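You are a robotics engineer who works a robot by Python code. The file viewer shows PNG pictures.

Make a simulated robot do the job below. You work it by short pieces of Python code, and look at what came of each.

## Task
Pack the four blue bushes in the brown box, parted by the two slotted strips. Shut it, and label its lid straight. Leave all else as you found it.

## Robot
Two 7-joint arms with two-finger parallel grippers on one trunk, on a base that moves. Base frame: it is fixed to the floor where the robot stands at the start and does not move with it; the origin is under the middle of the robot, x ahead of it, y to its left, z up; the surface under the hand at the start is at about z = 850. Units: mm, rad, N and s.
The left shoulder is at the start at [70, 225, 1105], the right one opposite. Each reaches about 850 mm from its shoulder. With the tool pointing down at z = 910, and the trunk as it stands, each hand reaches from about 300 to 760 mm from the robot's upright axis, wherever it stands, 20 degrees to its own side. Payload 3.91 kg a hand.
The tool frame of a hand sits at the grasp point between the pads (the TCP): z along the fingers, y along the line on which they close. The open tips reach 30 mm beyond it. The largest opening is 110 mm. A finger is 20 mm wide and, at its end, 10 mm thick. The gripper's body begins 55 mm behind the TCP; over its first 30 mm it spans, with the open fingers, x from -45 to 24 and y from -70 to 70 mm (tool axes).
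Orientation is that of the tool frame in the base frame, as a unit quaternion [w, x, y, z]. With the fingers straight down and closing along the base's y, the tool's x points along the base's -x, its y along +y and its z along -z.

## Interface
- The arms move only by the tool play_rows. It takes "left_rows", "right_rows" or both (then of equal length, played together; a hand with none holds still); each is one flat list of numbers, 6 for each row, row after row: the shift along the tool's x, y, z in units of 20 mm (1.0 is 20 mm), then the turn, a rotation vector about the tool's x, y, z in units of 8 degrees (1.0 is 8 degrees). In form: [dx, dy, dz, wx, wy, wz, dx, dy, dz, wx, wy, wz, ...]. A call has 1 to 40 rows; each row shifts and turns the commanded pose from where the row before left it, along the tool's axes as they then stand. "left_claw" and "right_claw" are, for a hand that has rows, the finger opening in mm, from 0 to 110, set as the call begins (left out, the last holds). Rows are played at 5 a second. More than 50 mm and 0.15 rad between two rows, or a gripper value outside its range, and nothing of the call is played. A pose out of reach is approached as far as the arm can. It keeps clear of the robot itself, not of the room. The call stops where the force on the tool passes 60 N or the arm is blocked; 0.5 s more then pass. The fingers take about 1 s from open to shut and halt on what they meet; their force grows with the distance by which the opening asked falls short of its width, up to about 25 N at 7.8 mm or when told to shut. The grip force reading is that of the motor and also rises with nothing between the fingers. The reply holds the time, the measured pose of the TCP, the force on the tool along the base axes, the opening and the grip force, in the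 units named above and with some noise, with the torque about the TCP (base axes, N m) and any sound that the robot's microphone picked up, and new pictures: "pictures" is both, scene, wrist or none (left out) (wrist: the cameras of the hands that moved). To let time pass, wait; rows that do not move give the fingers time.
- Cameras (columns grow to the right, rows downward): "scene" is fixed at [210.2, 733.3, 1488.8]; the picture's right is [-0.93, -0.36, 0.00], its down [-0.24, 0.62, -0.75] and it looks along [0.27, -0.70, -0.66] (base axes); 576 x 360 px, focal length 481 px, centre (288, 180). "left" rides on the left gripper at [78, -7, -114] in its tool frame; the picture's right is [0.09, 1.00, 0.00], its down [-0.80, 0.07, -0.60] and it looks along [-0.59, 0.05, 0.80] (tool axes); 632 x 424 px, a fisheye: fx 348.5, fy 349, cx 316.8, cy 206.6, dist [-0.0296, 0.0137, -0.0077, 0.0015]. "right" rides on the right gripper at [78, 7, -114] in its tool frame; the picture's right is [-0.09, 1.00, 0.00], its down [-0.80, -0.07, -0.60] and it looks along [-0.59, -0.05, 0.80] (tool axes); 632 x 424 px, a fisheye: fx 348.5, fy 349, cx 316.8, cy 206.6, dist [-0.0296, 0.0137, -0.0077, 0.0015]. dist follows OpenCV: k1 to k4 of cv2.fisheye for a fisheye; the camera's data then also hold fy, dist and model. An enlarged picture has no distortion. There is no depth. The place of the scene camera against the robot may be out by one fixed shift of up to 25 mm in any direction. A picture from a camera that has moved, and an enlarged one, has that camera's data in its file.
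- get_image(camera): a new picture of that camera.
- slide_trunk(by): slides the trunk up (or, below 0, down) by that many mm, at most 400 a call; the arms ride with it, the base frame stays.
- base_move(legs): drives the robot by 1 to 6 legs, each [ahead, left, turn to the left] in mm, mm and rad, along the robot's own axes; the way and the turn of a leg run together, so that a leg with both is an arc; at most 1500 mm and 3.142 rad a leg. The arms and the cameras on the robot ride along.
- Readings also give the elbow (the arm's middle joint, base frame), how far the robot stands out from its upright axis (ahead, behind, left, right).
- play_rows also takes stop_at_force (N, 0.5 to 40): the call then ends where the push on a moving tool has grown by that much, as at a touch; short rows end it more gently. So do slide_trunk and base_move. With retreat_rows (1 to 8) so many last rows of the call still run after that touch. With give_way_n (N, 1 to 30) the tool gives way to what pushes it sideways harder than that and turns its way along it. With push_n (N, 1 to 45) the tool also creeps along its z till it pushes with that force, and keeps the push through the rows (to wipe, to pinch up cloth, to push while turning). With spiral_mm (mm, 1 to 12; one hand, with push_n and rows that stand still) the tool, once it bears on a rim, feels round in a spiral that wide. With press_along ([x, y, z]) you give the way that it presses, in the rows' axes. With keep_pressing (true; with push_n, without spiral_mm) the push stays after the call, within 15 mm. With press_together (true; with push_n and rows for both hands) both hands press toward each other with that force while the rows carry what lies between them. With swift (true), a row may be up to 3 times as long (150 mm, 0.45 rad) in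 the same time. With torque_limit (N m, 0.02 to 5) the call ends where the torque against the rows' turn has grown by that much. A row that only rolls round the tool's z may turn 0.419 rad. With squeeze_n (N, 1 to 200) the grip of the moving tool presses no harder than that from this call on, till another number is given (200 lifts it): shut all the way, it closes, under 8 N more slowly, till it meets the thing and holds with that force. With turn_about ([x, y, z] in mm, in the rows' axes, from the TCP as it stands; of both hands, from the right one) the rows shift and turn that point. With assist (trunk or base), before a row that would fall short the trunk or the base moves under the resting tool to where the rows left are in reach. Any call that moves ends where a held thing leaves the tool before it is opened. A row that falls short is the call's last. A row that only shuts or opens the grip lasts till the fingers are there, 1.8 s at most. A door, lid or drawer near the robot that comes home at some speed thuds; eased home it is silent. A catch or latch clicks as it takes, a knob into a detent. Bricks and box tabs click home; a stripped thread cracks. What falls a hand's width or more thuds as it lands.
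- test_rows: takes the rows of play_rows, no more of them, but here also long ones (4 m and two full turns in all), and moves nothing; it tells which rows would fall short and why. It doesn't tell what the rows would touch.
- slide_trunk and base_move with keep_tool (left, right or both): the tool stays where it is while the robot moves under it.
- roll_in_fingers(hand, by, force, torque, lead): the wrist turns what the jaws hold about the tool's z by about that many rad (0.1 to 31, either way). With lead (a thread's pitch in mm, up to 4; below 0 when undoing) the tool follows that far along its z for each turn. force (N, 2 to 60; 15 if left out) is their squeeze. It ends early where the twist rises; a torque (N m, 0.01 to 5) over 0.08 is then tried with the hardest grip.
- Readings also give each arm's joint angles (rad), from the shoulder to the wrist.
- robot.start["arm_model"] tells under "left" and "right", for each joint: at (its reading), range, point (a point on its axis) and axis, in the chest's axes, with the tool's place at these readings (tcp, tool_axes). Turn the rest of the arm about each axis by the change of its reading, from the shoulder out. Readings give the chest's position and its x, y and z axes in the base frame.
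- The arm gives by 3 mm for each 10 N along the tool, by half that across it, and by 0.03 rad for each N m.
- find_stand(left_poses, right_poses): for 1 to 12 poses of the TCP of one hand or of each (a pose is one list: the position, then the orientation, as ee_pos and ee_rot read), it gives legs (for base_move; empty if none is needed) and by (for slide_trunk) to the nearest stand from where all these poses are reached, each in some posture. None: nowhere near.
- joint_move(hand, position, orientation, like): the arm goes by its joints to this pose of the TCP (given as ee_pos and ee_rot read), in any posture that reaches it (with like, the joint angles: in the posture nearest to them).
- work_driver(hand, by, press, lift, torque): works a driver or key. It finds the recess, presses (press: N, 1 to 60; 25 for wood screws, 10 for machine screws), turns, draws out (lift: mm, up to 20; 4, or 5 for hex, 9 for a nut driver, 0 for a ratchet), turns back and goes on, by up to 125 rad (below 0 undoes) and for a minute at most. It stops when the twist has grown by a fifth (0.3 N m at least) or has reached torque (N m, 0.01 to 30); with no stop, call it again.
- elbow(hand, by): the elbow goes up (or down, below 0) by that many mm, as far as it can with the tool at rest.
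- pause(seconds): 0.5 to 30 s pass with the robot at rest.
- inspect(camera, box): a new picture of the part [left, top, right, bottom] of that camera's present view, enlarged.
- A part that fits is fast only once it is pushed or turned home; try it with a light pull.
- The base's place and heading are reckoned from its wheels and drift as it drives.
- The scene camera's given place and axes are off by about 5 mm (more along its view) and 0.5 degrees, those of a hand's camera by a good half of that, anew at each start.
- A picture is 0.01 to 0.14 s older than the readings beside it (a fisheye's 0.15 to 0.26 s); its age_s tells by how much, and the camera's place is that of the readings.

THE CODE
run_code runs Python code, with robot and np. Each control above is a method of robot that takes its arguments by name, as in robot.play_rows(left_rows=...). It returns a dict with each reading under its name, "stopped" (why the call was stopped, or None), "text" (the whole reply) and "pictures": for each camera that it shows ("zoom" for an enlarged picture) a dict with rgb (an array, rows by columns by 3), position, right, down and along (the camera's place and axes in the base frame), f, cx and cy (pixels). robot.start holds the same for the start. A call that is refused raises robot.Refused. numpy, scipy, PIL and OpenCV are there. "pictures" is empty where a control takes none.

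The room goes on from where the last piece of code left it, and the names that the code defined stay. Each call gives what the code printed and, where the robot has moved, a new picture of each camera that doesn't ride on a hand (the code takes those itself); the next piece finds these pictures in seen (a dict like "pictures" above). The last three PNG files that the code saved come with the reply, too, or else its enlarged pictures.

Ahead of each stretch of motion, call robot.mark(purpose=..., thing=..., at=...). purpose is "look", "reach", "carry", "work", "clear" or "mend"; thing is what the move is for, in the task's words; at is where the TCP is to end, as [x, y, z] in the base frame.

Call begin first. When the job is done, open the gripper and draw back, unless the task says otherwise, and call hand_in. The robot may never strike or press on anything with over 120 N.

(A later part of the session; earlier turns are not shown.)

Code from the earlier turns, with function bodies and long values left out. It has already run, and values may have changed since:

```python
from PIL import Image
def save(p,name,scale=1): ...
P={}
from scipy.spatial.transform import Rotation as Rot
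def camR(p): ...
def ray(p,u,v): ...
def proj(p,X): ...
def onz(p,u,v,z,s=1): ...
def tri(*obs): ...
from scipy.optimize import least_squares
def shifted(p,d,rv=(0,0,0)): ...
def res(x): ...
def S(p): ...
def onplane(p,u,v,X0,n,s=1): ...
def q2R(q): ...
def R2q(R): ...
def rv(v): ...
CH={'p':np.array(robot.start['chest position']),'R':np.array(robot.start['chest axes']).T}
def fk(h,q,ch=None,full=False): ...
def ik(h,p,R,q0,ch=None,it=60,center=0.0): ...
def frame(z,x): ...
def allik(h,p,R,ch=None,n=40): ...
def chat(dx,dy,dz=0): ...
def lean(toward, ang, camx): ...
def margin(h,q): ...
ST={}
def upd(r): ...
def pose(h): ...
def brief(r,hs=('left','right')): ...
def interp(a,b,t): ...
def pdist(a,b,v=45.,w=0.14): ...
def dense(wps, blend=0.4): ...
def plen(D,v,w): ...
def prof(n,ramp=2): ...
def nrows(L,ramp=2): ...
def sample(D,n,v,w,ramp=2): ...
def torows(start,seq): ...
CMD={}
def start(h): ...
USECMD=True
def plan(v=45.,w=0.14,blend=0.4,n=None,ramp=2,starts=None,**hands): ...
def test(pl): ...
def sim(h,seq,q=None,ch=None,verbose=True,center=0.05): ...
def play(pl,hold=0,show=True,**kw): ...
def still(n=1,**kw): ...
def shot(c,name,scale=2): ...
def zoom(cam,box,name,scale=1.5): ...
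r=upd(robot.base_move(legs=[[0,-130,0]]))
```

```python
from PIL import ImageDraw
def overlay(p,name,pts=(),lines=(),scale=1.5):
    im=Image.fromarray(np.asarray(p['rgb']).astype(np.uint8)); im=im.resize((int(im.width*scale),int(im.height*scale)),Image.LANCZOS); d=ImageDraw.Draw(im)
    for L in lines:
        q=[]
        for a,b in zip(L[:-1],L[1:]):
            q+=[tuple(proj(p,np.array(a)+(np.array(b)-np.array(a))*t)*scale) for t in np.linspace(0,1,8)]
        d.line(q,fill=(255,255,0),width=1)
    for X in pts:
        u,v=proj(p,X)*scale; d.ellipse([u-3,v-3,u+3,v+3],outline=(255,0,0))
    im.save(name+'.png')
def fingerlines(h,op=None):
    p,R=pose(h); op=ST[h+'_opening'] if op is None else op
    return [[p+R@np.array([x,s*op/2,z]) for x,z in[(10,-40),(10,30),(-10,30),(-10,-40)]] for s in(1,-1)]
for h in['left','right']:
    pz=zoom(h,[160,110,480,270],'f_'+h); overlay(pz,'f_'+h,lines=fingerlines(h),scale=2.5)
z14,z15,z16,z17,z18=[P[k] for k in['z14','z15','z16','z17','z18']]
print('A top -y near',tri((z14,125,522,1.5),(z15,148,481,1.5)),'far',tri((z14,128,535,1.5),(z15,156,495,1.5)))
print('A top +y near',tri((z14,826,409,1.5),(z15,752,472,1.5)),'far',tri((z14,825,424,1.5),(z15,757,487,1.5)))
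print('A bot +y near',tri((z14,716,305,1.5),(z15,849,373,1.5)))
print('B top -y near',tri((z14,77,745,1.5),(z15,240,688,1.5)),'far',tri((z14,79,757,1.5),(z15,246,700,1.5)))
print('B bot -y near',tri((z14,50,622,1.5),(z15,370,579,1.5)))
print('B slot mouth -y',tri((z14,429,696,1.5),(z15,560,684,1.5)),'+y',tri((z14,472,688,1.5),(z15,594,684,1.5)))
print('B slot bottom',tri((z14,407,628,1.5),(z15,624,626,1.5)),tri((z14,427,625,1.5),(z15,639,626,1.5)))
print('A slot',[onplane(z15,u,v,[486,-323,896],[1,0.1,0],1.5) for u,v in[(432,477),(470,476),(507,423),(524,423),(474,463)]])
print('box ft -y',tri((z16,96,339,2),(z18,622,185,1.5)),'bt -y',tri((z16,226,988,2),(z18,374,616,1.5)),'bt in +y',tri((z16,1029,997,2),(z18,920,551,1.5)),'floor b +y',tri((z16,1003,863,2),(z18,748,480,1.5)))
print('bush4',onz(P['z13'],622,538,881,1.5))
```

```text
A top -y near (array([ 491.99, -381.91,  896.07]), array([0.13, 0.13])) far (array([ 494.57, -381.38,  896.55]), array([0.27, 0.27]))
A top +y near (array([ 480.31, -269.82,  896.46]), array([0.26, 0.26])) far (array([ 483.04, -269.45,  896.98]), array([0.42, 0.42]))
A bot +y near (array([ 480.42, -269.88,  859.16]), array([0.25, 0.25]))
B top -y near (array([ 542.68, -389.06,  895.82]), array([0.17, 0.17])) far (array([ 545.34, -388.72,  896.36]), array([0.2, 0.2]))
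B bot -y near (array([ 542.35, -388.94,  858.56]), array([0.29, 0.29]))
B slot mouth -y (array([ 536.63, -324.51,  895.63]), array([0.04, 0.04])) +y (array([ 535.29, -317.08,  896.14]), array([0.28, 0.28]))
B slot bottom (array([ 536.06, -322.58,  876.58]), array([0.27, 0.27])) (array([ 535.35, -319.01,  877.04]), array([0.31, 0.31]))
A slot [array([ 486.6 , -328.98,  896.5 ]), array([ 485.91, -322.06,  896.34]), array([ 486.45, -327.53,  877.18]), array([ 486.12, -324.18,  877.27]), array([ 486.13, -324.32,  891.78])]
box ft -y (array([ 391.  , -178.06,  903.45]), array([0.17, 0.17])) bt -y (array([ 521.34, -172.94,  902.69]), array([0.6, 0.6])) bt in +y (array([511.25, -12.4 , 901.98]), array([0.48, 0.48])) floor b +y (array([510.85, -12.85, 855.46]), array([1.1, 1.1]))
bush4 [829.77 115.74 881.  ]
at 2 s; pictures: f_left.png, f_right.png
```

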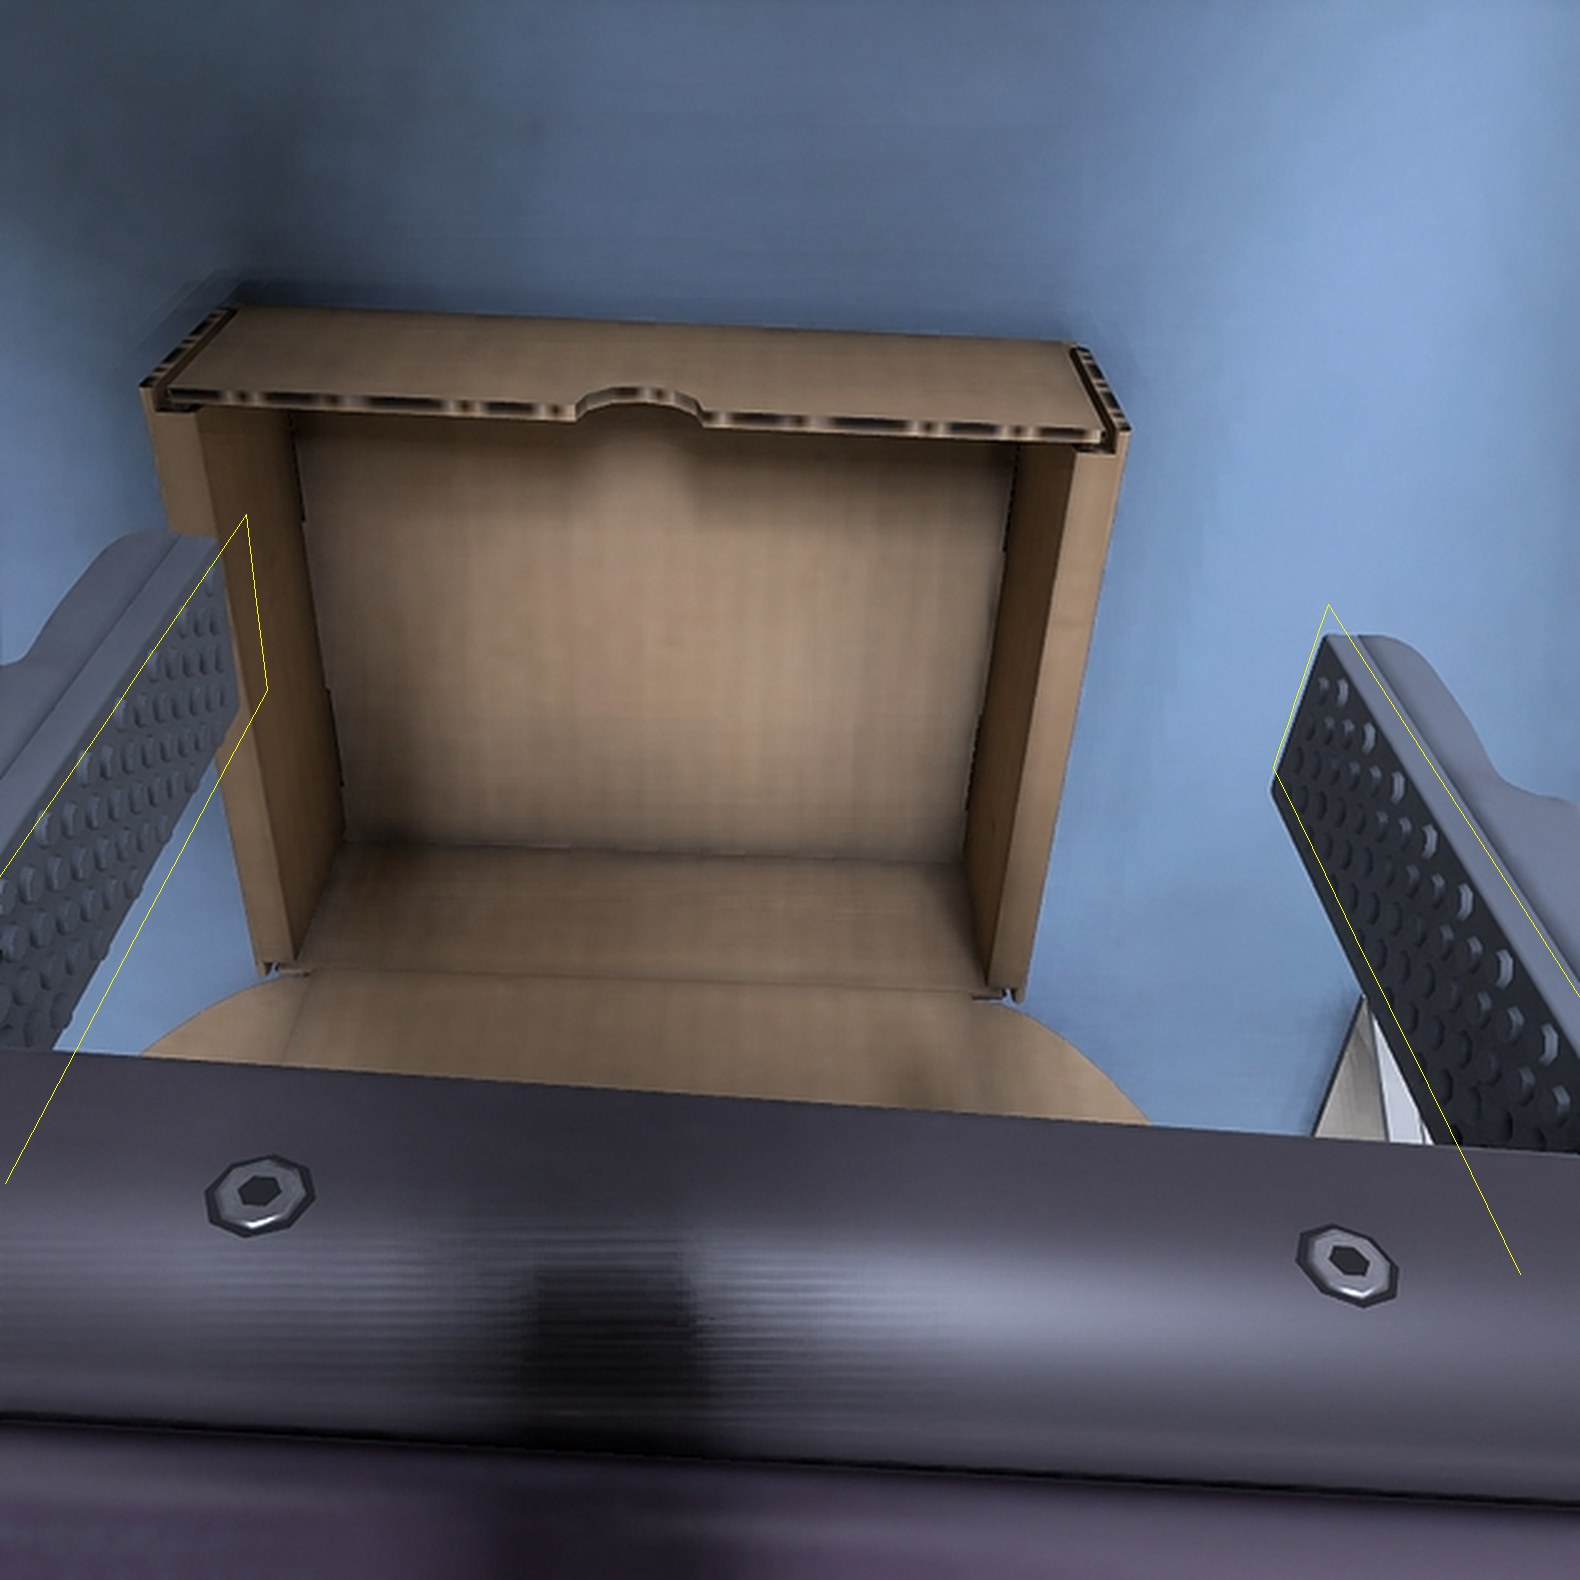

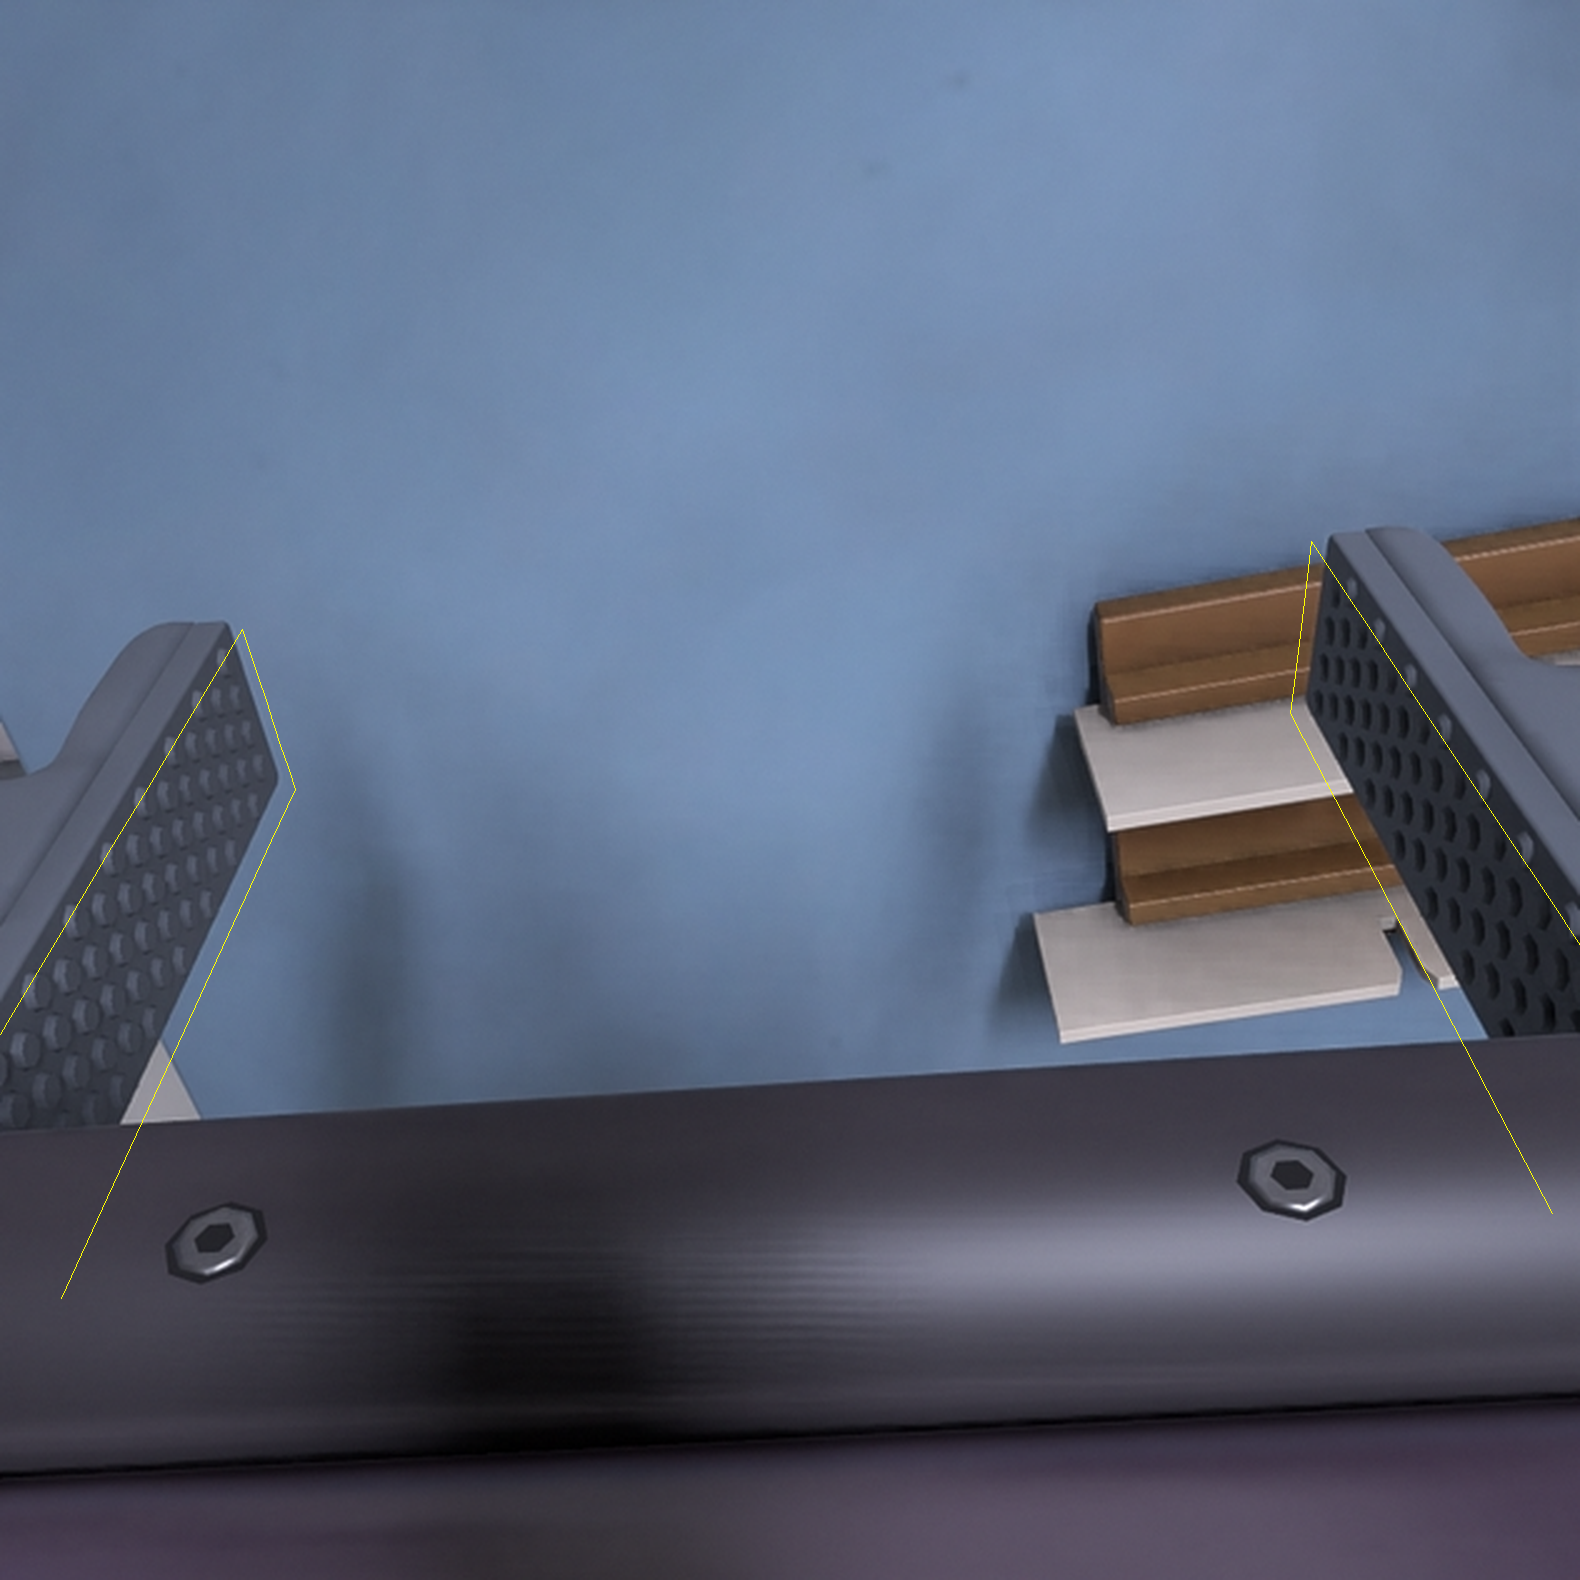

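```python
CAL={'left':np.zeros(6),'right':np.zeros(6)}
def C(p,h,c=None):
    c=CAL[h] if c is None else c
    R=camR(p); R2=R@rv(c[3:]); q=dict(p); q['position']=np.array(p['position'])+R@c[:3]
    q['right'],q['down'],q['along']=R2.T; return q
OBS=[] # (picname,hand,u,v,scale,point,stand)
def ob(pic,h,s,stand,**pts):
    for k,(u,v) in pts.items(): OBS.append((pic,h,u,v,s,k,stand))
ob('z3','right',1,0,A1=(71,367),A2=(491,298),A3=(472,225),B1=(86,504),B2=(552,435),B3=(530,357),B4=(106,422))
ob('z8','left',1.5,0,A1=(90,223),A2=(434,220),A3=(522,164),B1=(178,344),B2=(561,340),B3=(631,280),B4=(284,284))
ob('z14','right',1.5,1,A1=(125,522),A2=(826,409),A3=(716,305),B1=(77,745),B4=(50,622),Bs1=(429,696),Bs2=(472,688))
ob('z15','left',1.5,1,A1=(148,481),A2=(752,472),A3=(849,373),B1=(240,688),B4=(370,579),Bs1=(560,684),Bs2=(594,684))
ob('z6','left',1.5,0,F1=(156,266),I1=(199,285),I2=(797,312),N1=(452,290),N2=(541,296))
ob('z7','right',1.5,0,F1=(193,364),F2=(928,264),I1=(226,378),I2=(876,288),N1=(497,335),N2=(598,321),K2=(606,698))
ob('z16','left',2,1,F1=(96,339),F2=(1188,387),I1=(160,367),I2=(1127,413),N1=(576,375),N2=(717,381),K2=(1029,997),K1o=(226,988),K1=(267,971),K2o=(1069,1016))
ob('z18','right',1.5,1,F1=(616,184),I1=(641,202),K2=(920,551),K1o=(374,616))
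FOBS=[]
for h,d in {'left':dict(a=(215,541),b=(240,712),c=(1326,636),d=(1271,793),s1=(259,1191),s2=(1349,1262)),'right':dict(a=(226,623),b=(278,778),c=(1331,537),d=(1306,705),s1=(215,1238),s2=(1291,1175))}.items():
    for k,uv in d.items(): FOBS.append((h,k,np.array(uv)/2.5,pose(h)))
def BA(verbose=True):
    names=sorted({o[5] for o in OBS}); X0=[]
    for n in names:
        oo=[o for o in OBS if o[5]==n]
        X0.append(tri(*[(P[o[0]],o[2],o[3],o[4]) for o in oo])[0] if len(oo)>1 else onz(P[oo[0][0]],oo[0][2],oo[0][3],902,oo[0][4]))
    X0=np.array(X0)
    def f(x):
        cal={'left':x[:6]*[1,1,1,.001,.001,.001],'right':x[6:12]*[1,1,1,.001,.001,.001]}; dr=x[12:15]; fg=x[15:21]; X=x[21:].reshape(-1,3); r=[]
        for pic,h,u,v,s,k,st in OBS:
            Y=X[names.index(k)].copy()
            if st==0: Y=Y+np.array([dr[0]-dr[2]*.001*Y[1],dr[1]+dr[2]*.001*Y[0],0])
            o,d=ray(C(P[pic],h,cal[h]),u/s,v/s); w=Y-o; r+=list((w-d*(w@d))/0.5)
        for h,k,uv,(p,R) in FOBS:
            w_,y_,z_=fg[:3]
            L={'a':[w_,-y_,z_],'b':[-w_,-y_,z_],'c':[w_,y_,z_],'d':[-w_,y_,z_],'s1':[fg[3],-fg[4],fg[5]],'s2':[fg[3],fg[4],fg[5]]}[k]
            o,d=ray(C(P['f_'+h],h,cal[h]),*uv); w=p+R@np.array(L)-o; r+=list((w-d*(w@d))/0.3)
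        r+=list(x[0:3]/1.8)+list(x[3:6]/3.5)+list(x[6:9]/1.8)+list(x[9:12]/3.5)+list(dr/[3,3,5])+list((fg[:3]-[9.6,55.6,29.8])/[.5,.6,.7])+list((fg[3:]-[24,29,-62])/[2,10,10])
        r+=list(((X-X0)/30).ravel())
        return np.array(r)
    s=least_squares(f,np.r_[np.zeros(15),9.6,55.6,29.8,24,29,-62,X0.ravel()],loss='soft_l1')
    x=s.x; CAL['left']=x[:6]*[1,1,1,.001,.001,.001]; CAL['right']=x[6:12]*[1,1,1,.001,.001,.001]
    PT={n:x[21:].reshape(-1,3)[i] for i,n in enumerate(names)}
    if verbose:
        print('L',x[:6],'R',x[6:12],'drift',x[12:15],'fg',x[15:21]); rr=f(x)[:3*(len(OBS)+len(FOBS))].reshape(-1,3); print('res',np.round(np.linalg.norm(rr,axis=1),1))
        for n in names: print(n,PT[n])
    return PT
PT=BA()
```

```text
L [ 1.49 -2.76  0.27 -2.62  1.47 -8.72] R [-1.03  0.63  1.33 -0.85  6.23 -4.64] drift [-0.24  0.09  3.64] fg [  9.67  56.18  29.54  23.16  25.45 -64.7 ]
res [2.  1.6 0.7 1.  0.1 0.  0.9 1.1 0.2 0.9 0.7 0.1 0.  0.3 0.7 0.9 0.3 1.2
 1.2 0.  0.5 0.7 0.5 0.6 1.1 0.8 0.  0.5 1.1 1.2 1.  0.8 0.7 0.5 0.1 0.4
 0.4 0.9 0.7 0.6 0.8 0.1 0.4 1.8 0.3 1.6 0.1 0.5 0.  0.  0.6 1.1 0.7 0.5
 1.8 2.3 0.5 0.1 0.3 0.5 0.3 0.6 0.6 0.8 0.8 0.2]
A1 [ 493.56 -381.23  895.35]
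A2 [ 481.51 -268.61  895.13]
A3 [ 481.1  -268.92  857.94]
B1 [ 544.43 -388.13  895.43]
B2 [ 530.19 -250.77  895.13]
B3 [ 529.25 -251.09  858.51]
B4 [ 544.23 -388.06  857.75]
Bs1 [ 538.14 -323.22  894.4 ]
Bs2 [ 536.73 -315.76  894.9 ]
F1 [ 390.75 -177.3   900.65]
F2 [382.75  -7.71 901.33]
I1 [ 394.87 -168.16  900.62]
I2 [387.47 -15.47 900.57]
K1 [ 517.07 -162.68  900.88]
K1o [ 521.48 -171.01  901.48]
K2 [509.48 -10.4  901.16]
K2o [514.01  -1.32 900.73]
N1 [ 389.83 -103.3   901.03]
N2 [388.66 -80.62 901.78]
at 2 s; pictures: none, as the robot has not moved
```

```python
ez=np.array([0,0,1.]); ys=np.radians(6.0); es=np.array([-np.sin(ys),np.cos(ys),0]); ns=np.array([np.cos(ys),np.sin(ys),0])
# strip frames: origin at slot bottom (strip centre), axes [along, normal, up]
A0=np.array([489.0,-324.8,876.6]); B0=np.array([538.8,-319.3,876.6])
TH=48
RgB=lean(-es,TH,-es); tipB=B0+es*(-69+27)+ez*4.5; pgB=tipB-30*RgB[:,2]
RgA=lean(es,20,-es); tipA=A0+es*24+ez*0.0; pgA=tipA-30*RgA[:,2]
print(pgB,pgA)
hovB=(pgB-55*RgB[:,2]+ez*15,RgB)
pl=plan(right=[hovB,(pgB,RgB)]); QR,_,_=sim('right',pl['right'][1]); test(pl)
hovA=(pgA-60*RgA[:,2],RgA)
pl=plan(left=[(np.array([400,-230,1040.]),interp(pose('left'),hovA,0.7)[1]),hovA,(pgA,RgA)]); QL,_,_=sim('left',pl['left'][1]); test(pl)
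# cross frame: columns eA (to left grip), eB(to right grip), u
def rel(p,R,O,F): return F.T@(p-O),F.T@R
def ab(rl,O,F): return O+F@rl[0],F@rl[1]
FA=np.array([es,np.cross(ez,es),ez]).T; relL=rel(pgA,RgA,A0,FA)
def crossB(sg): # B in rack -> cross frame with eB = sg * second axis, up = -u
    c2=sg*(-es); c3=-ez; return np.array([np.cross(c2,c3),c2,c3]).T
best=[]
for sg in(1,):
  relR=rel(pgB,RgB,B0,crossB(sg))
  for tilt in(35,45,55):
    for yw in(-30,-15,0,15,30):
      for pit in(-20,0,20):
        for O in([400,-180,1060],[450,-260,1040],[380,-130,1120]):
          F=rv([0,0,np.radians(yw)])@rv([-np.radians(tilt),0,0])@rv([0,np.radians(pit),0])@np.array([[-1,0,0],[0,-1,0],[0,0,1.]])
          L=ab(relL,np.array(O,float),F); Rr=ab(relR,np.array(O,float),F)
          ql,el,al=ik('left',*L,np.array([2.1,.3,-1.9,1.9,-.6,.2,-.5]),center=.2,it=25)
          qr,er,ar=ik('right',*Rr,np.array([-.7,2.2,.3,2.0,.2,.9,-1.5]),center=.2,it=25)
          if el+er<3 and al+ar<.03: best.append((min(margin('left',ql),margin('right',qr)),tilt,yw,pit,O,ql,qr,L[1][:,2],Rr[1][:,2]))
best.sort(key=lambda b:-b[0])
for b in best[:12]: print(*b)
```

```text
[ 545.52 -383.24  901.17] [ 485.42 -290.73  904.79]
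sim right maxerr 0.0 min margin 0.16 [-0.99  2.3   0.5   1.43 -0.25  1.14  1.  ] end [-0.99  2.3   0.5   1.43 -0.25  1.14  1.  ]
TEST n= 17 every row is in reach
sim left maxerr 0.0 min margin 0.03 [ 2.77  0.32 -2.17  2.03 -0.9   0.94 -2.97] end [ 1.93 -0.05 -1.89  1.36 -0.94  0.41 -1.48]
TEST n= 16 every row is in reach
0.501774723633284 45 15 20 [450, -260, 1040] [ 1.97  0.51 -1.5   1.97 -0.88  0.2   0.41] [-0.65  1.91  0.35  1.86  0.54  1.11 -1.12] [ 0.18 -0.68 -0.71] [-0.03  1.   -0.08]
0.43127686691347655 55 15 20 [450, -260, 1040] [ 1.83  0.63 -1.47  2.08 -0.74  0.06  0.34] [-0.44  1.95  0.29  1.9   0.24  1.11 -1.28] [ 0.21 -0.79 -0.57] [-0.02  0.97 -0.25]
0.4249969631327106 45 0 0 [450, -260, 1040] [ 1.99  0.5  -1.51  2.09 -0.9  -0.03  0.32] [-0.57  1.87  0.26  1.91  0.52  1.08 -1.39] [ 0.34 -0.66 -0.66] [ 0.    1.   -0.05]
0.4216742654026926 35 0 20 [450, -260, 1040] [ 2.09  0.38 -1.6   1.75 -0.95  0.53  0.13] [-0.34  1.34  0.28  2.09 -0.18  0.88 -1.52] [ 0.   -0.57 -0.82] [0.23 0.97 0.09]
0.3980684352522159 45 0 20 [450, -260, 1040] [ 1.94  0.52 -1.52  1.86 -0.85  0.43  0.11] [ 0.17  1.77 -0.36  2.12  0.22  0.84 -1.31] [ 0.   -0.71 -0.71] [ 0.23  0.97 -0.08]
0.3931343645700993 35 -15 0 [450, -260, 1040] [ 2.06  0.46 -1.55  1.94 -0.93  0.25  0.02] [-0.05  1.77 -0.39  2.12  0.6   0.81 -1.51] [ 0.19 -0.61 -0.77] [0.26 0.96 0.12]
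0.3842531727085805 35 15 20 [400, -180, 1060] [ 2.18  0.67 -1.5   2.13 -1.03  0.45  0.5 ] [-0.67  1.96  0.29  2.11  0.7   0.85 -1.11] [ 0.15 -0.55 -0.82] [-0.03  1.    0.09]
0.3790239785388163 55 0 20 [450, -260, 1040] [ 1.8   0.63 -1.48  1.94 -0.71  0.36  0.07] [ 0.23  1.78 -0.22  2.13 -0.08  0.82 -1.38] [ 0.   -0.82 -0.57] [ 0.23  0.94 -0.25]
0.3548060080600033 45 -15 0 [450, -260, 1040] [ 1.92  0.57 -1.51  2.01 -0.81  0.19 -0.  ] [ 0.23  1.82 -0.48  2.16  0.33  0.8  -1.53] [ 0.16 -0.73 -0.66] [ 0.26  0.96 -0.05]
0.3535149015878454 35 -15 -20 [450, -260, 1040] [ 2.06  0.42 -1.56  2.16 -0.97 -0.24  0.23] [-0.69  1.84  0.25  1.92  0.76  1.04 -1.61] [ 0.51 -0.59 -0.63] [0.03 1.   0.09]
0.3424348630684091 55 0 0 [450, -260, 1040] [ 1.84  0.62 -1.48  2.17 -0.75 -0.14  0.25] [-0.37  1.92  0.21  1.94  0.26  1.08 -1.48] [ 0.34 -0.77 -0.54] [ 0.    0.97 -0.22]
0.3408191312070663 55 -15 0 [450, -260, 1040] [ 1.79  0.68 -1.49  2.06 -0.66  0.16 -0.04] [ 0.29  1.84 -0.35  2.17  0.05  0.79 -1.54] [ 0.13 -0.83 -0.54] [ 0.25  0.94 -0.22]
at 2 s; pictures: scene
```

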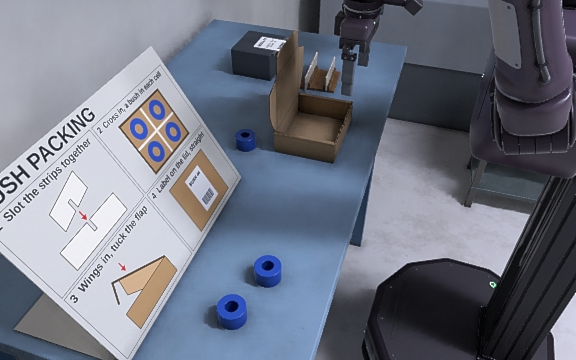

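```python
robot.mark(purpose='reach',thing='long slotted strip',at=list(pgB))
pl=plan(right=[hovB]); r=play(pl,right_claw=26)
shot('right','r2'); zoom('right',[216,60,416,260],'z19',2)
c=C(P['z19'],'right')
def striplines(O,e,up,L,n=None):
    return [[O+e*a+up*b for a,b in[(-L/2,-19),(-L/2,18.7),(-3.6,18.7),(-1.75,14),(-1.75,0),(1.75,0),(1.75,14),(3.6,18.7),(L/2,18.7),(L/2,-19),(-L/2,-19)]]]
overlay(c,'z19',lines=striplines(B0,es,ez,138)+striplines(A0,es,ez,113)+fingerlines('right'),scale=2)
```

```text
t 6.0 stopped None
  right [ 548.7 -421.3  954.4] z [-0.08  0.74 -0.67] x [ 0.07 -0.67 -0.74] F [0.4, 0.1, -0.2] T [0.02, 0.01, 0.0] open 26.3 0.1 
     q [-0.83  2.29  0.42  1.39 -0.31  1.27  0.96] elb [230.1, -575.9, 1225.4]
  >> right joints allow a turn about the tool's z of: [2.618, -5.061]
  err right [-1.09  2.59  1.42] [-0.21  0.   -0.05]
at 6 s; pictures: scene, r2.png, z19.png
```

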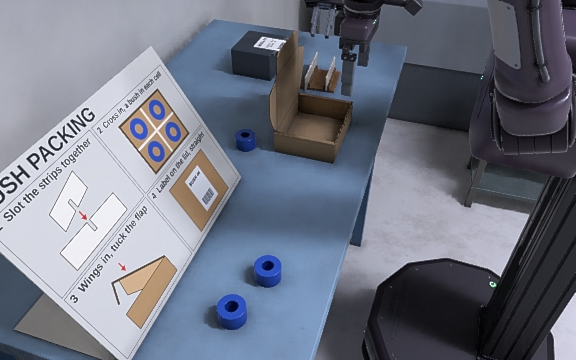

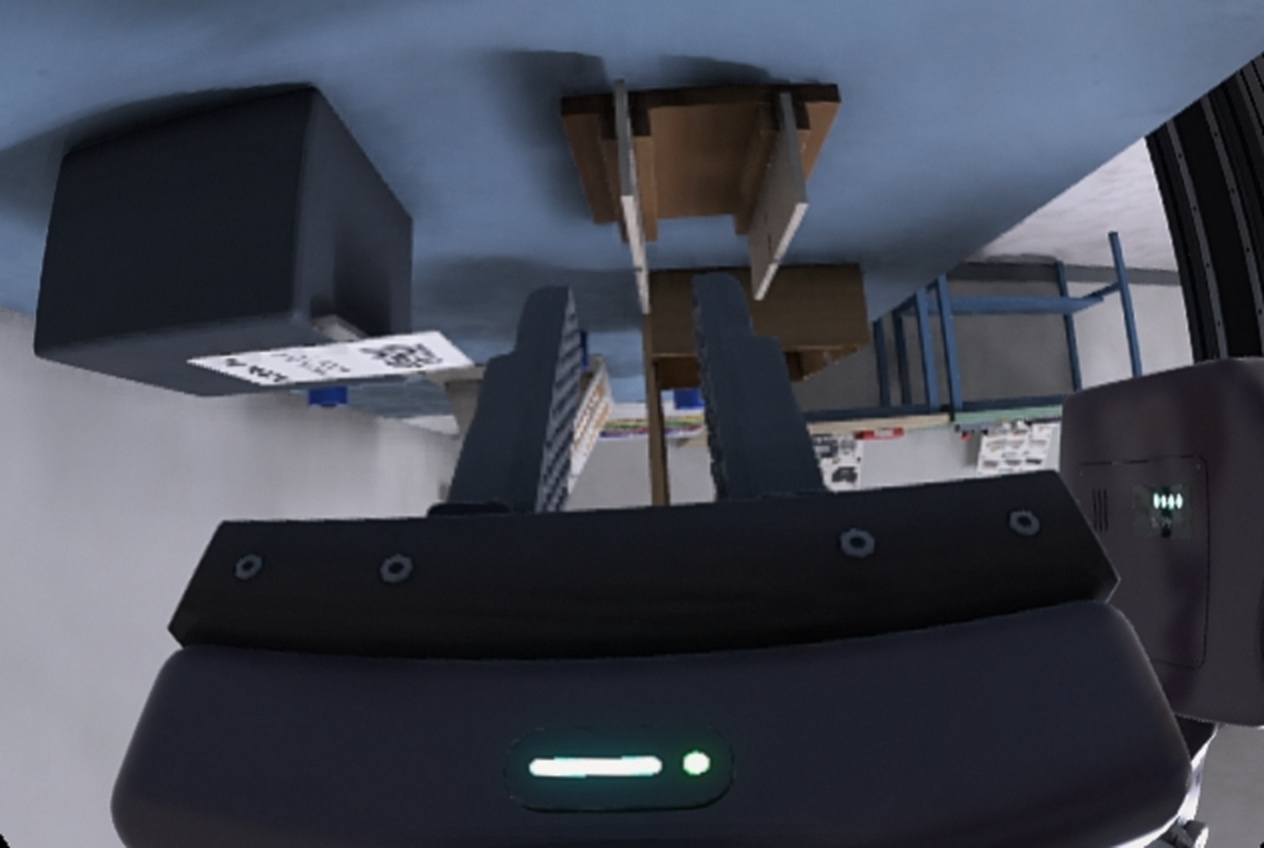

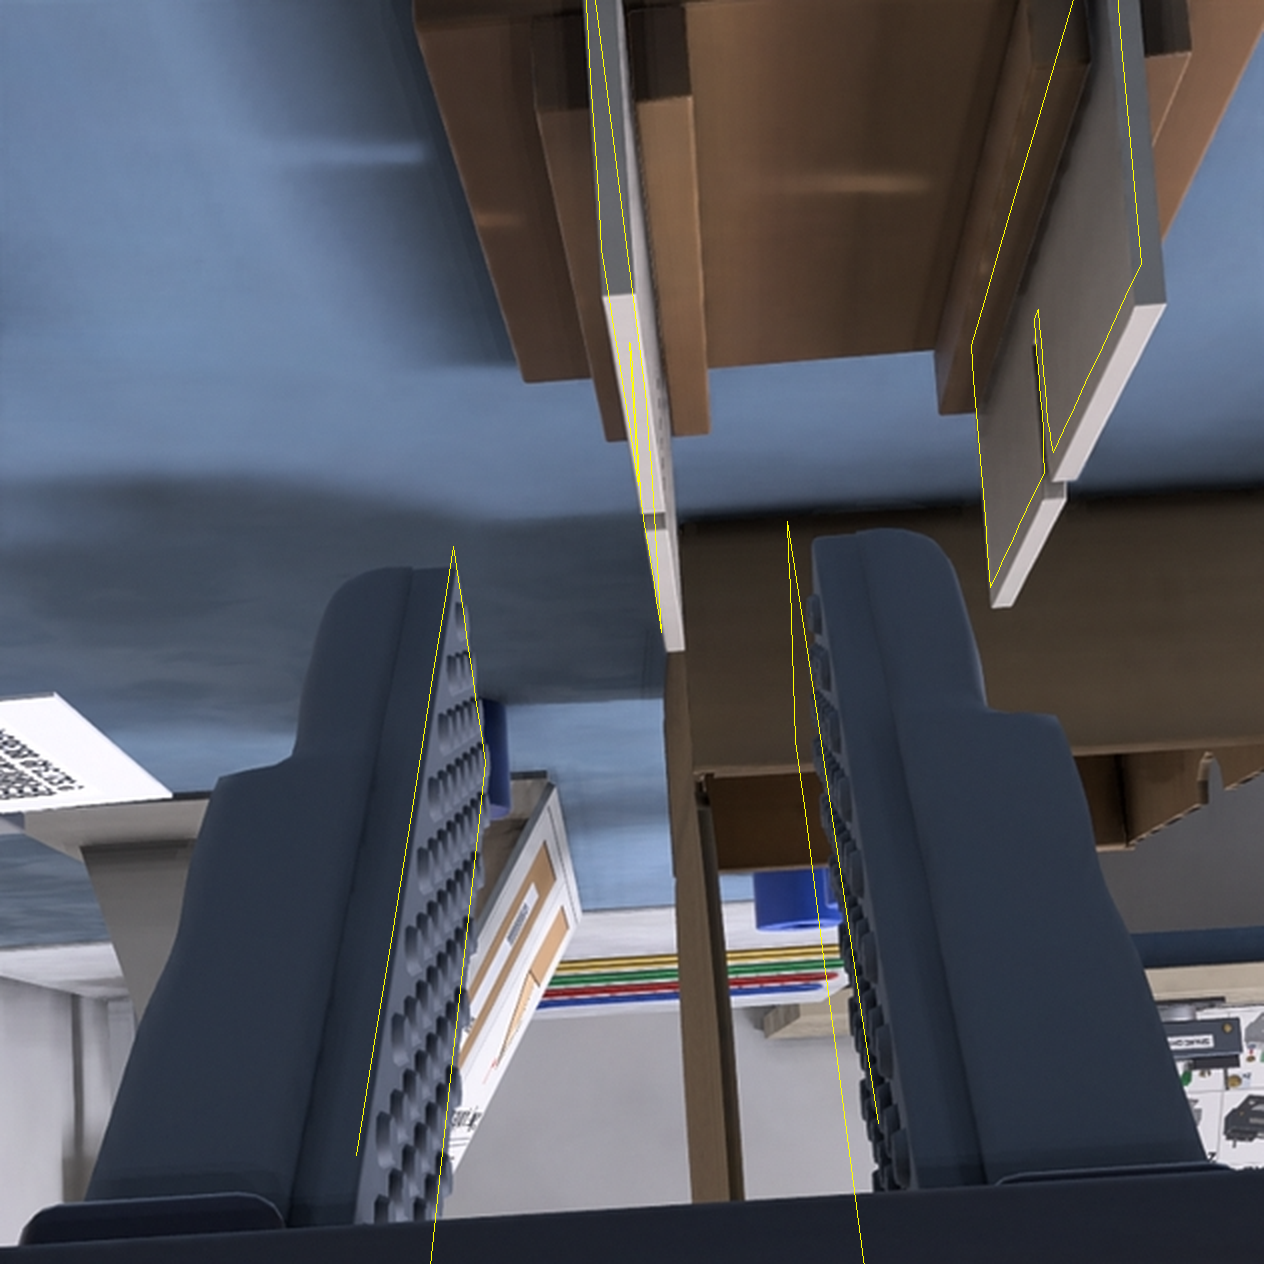

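```python
r=robot.get_image(camera='right'); print(r['text'])
zoom('right',[266,20,426,180],'z20',2); print({k:v for k,v in P['z20'].items() if k!='rgb'}); print(P['z19']['position'],P['r2']['position'])
overlay(C(P['z20'],'right'),'z20o',lines=striplines(B0,es,ez,138)+striplines(A0,es,ez,113),scale=2)
zoom('right',[70,140,250,220],'z21',2)
```

```text
taken
{'position': array([ 555.8, -559.5,  973.2]), 'right': array([-1.  , -0.05,  0.07]), 'down': array([0.06, 0.1 , 0.99]), 'along': array([-0.05,  0.99, -0.1 ]), 'f': 1154.8, 'cx': 199.8, 'cy': 720.0, 'age_s': 0.215}
[ 555.8 -559.5  973.2] [ 555.8 -559.5  973.2]
at 6 s; pictures: z20.png, z20o.png, z21.png
```

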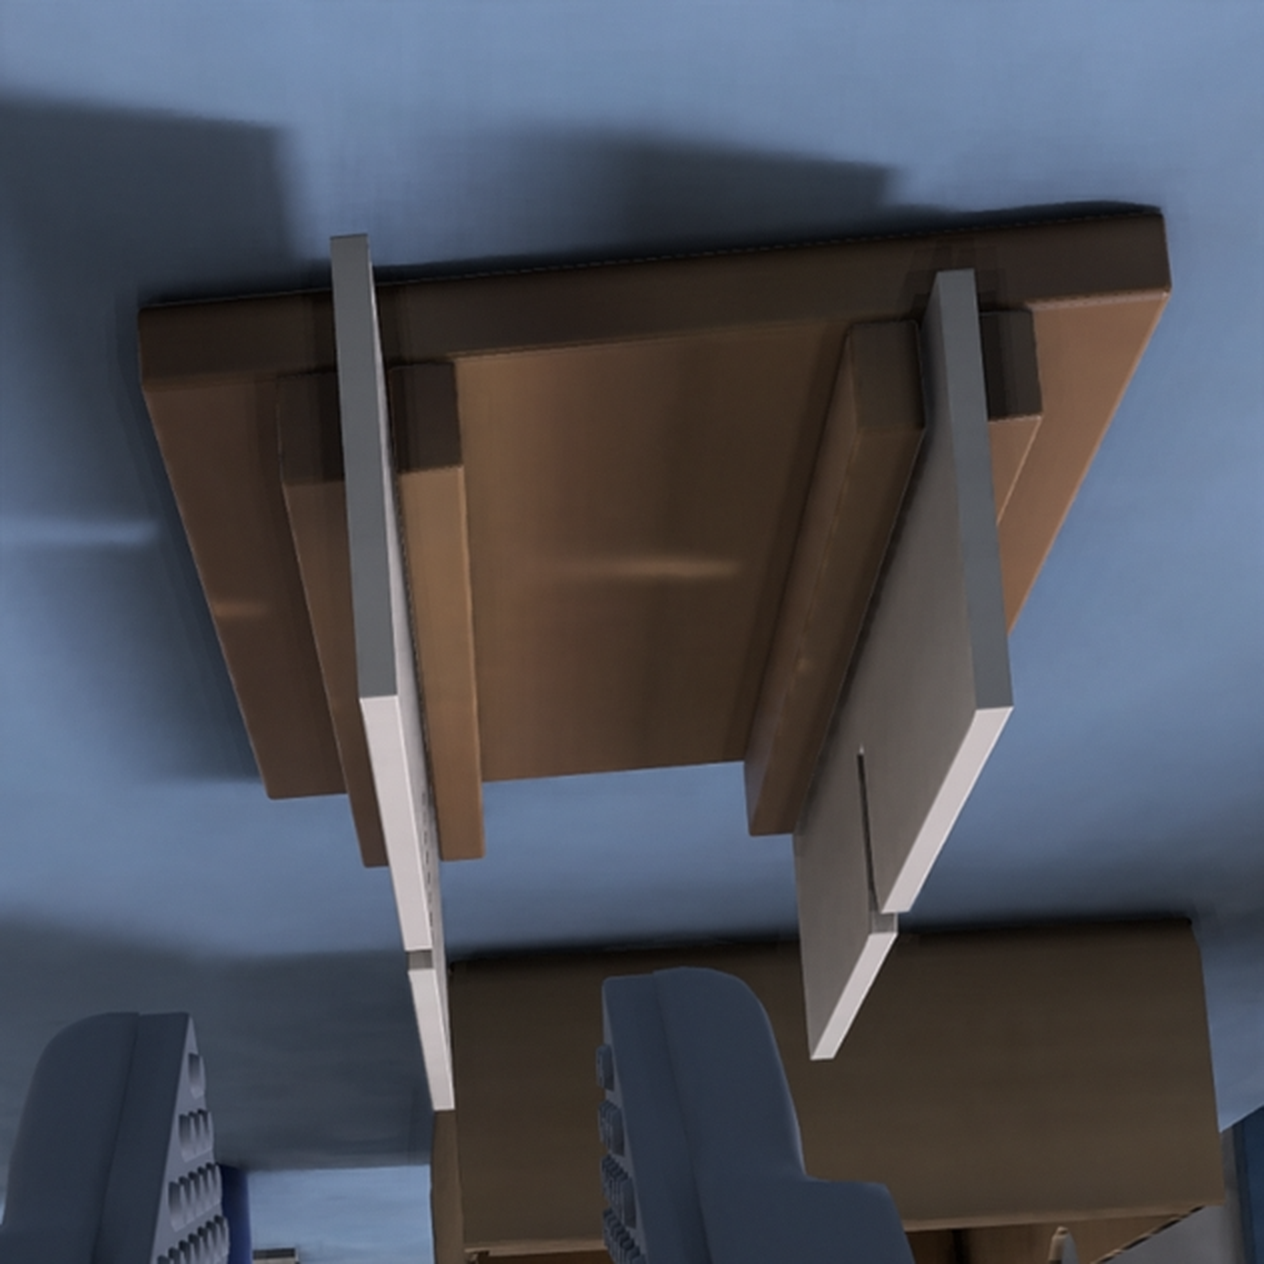

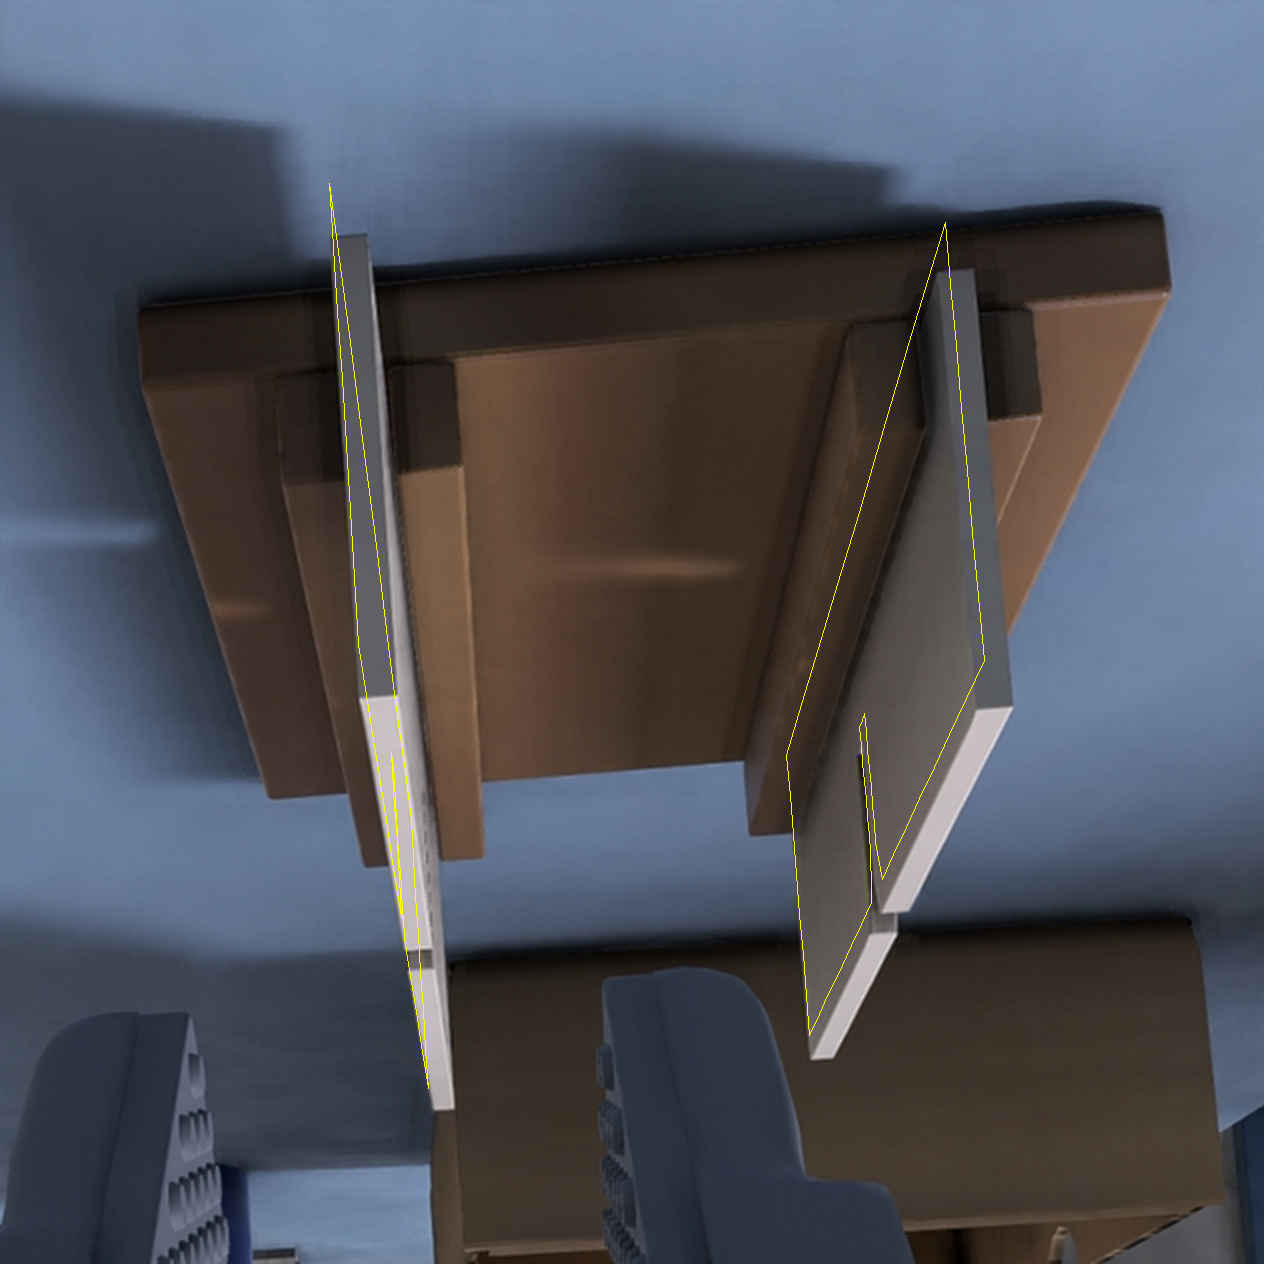

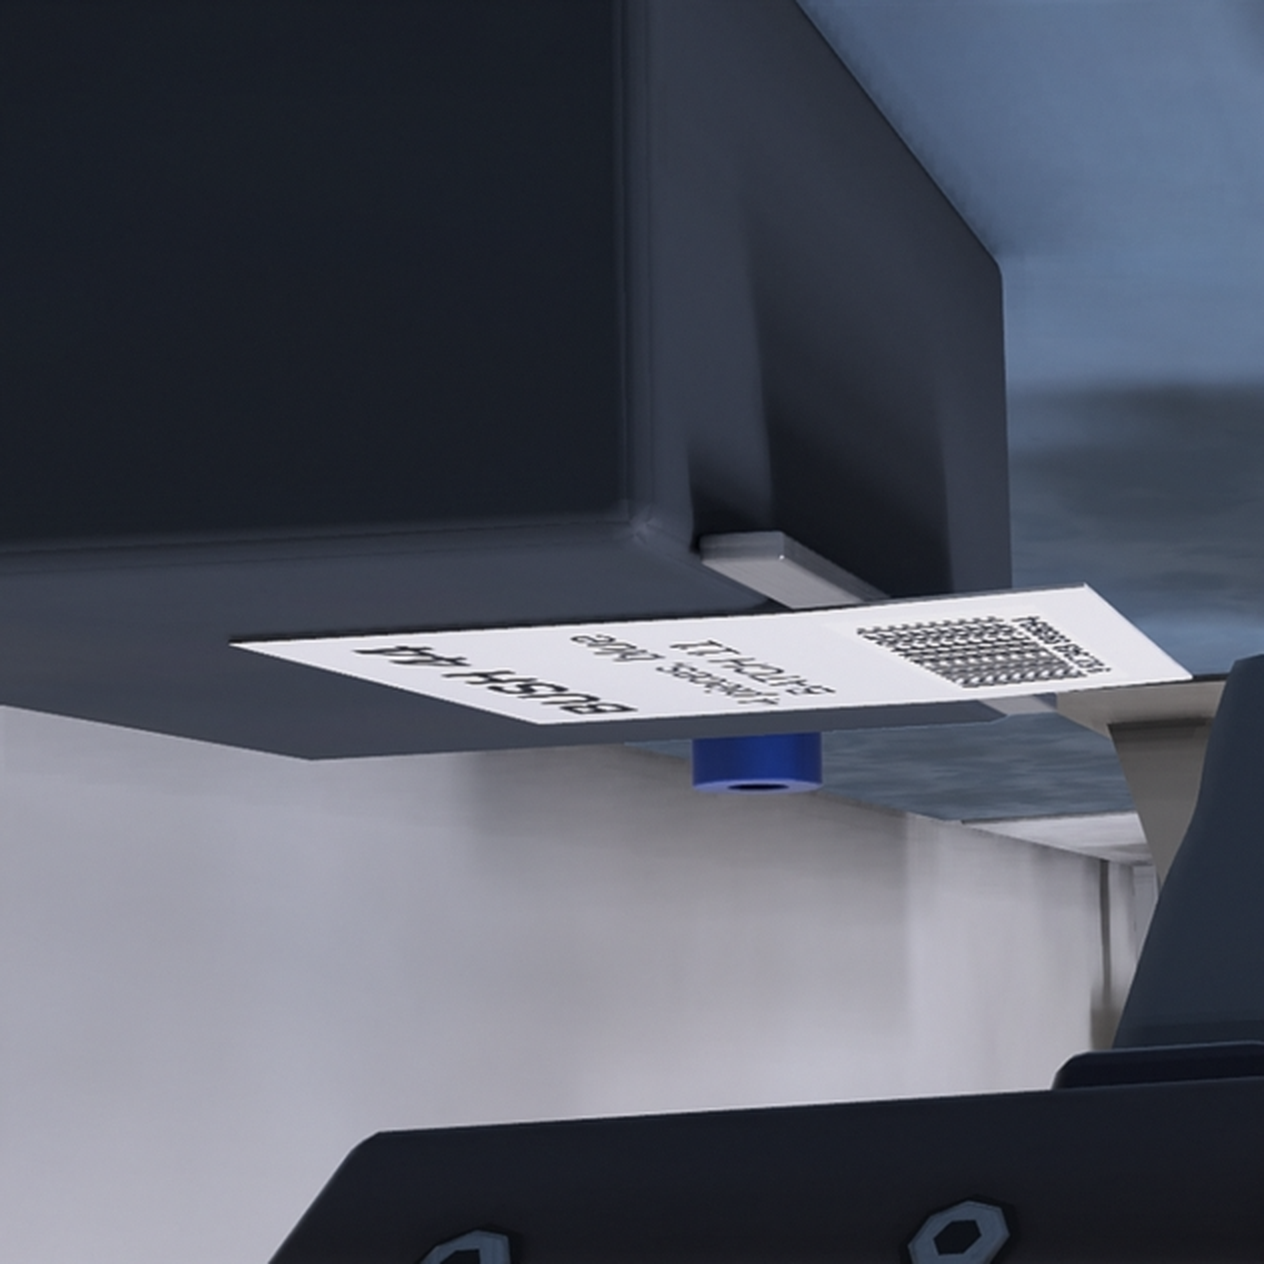

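```python
ob('z20','right',2,1,B1=(397,695),B4=(368,235),B2=(454,1108),Bs1=(431,948),Bs2=(432,967),A1=(1014,706),A2=(833,1058),F1=(1224,1203))
ob('z21','right',2,1,bush4=(758,786),lab1=(230,644),lab2=(1086,586),lab3=(1193,678),lab4=(536,723))
ob('z13','right',1.5,1,bush4=(622,538))
ob('z8','left',1.5,0,lab1=(413,663),lab2=(275,518),lab3=(444,526))
OBS[:]=[o for o in OBS if o[5]!='lab4']
PT=BA()
```

```text
L [ 1.5  -2.58 -2.94 -4.01  1.26 -9.02] R [-1.06  0.76 -1.95 -2.62  6.5  -4.38] drift [-0.18  0.39  3.3 ] fg [  9.85  57.29  29.55  23.43  26.11 -66.24]
res [1.9 1.7 0.7 0.8 0.3 0.  0.7 0.8 0.5 0.8 0.8 0.3 0.  0.6 0.8 0.8 0.3 1.5
 1.6 0.7 0.8 0.8 0.3 0.6 0.9 0.6 0.5 0.2 1.1 1.2 1.  0.8 0.7 0.5 0.1 0.4
 0.5 0.9 0.7 0.6 0.8 0.1 0.3 1.8 0.3 1.6 0.2 0.5 0.  0.  0.6 1.1 0.9 0.5
 0.5 0.5 0.5 0.7 0.6 0.2 0.5 0.1 0.  0.3 0.3 0.3 0.  0.3 0.3 0.3 1.9 2.4
 0.6 0.1 0.3 0.5 0.1 0.6 0.6 0.6 0.7 0.3]
A1 [ 491.93 -381.06  898.73]
A2 [ 479.81 -268.58  898.54]
A3 [ 479.6  -268.9   861.27]
B1 [ 542.99 -388.    898.77]
B2 [ 528.35 -250.72  898.59]
B3 [ 527.71 -251.07  861.91]
B4 [ 542.97 -388.07  860.91]
Bs1 [ 536.16 -323.01  898.3 ]
Bs2 [ 535.29 -315.66  898.31]
F1 [ 389.29 -177.4   903.77]
F2 [381.23  -7.99 904.45]
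I1 [ 393.38 -168.28  903.76]
I2 [385.93 -15.75 903.7 ]
K1 [ 517.64 -163.59  901.67]
K1o [ 519.86 -171.1   904.8 ]
K2 [507.81 -10.68 904.5 ]
K2o [514.61  -0.81 901.39]
N1 [ 388.33 -103.48  904.15]
N2 [387.15 -80.84 904.9 ]
bush4 [835.1  129.29 881.23]
lab1 [ 691.57 -362.56  929.25]
lab2 [ 601.26 -364.35  927.62]
lab3 [ 600.36 -304.2   927.38]
at 6 s; pictures: none, as the robot has not moved
```

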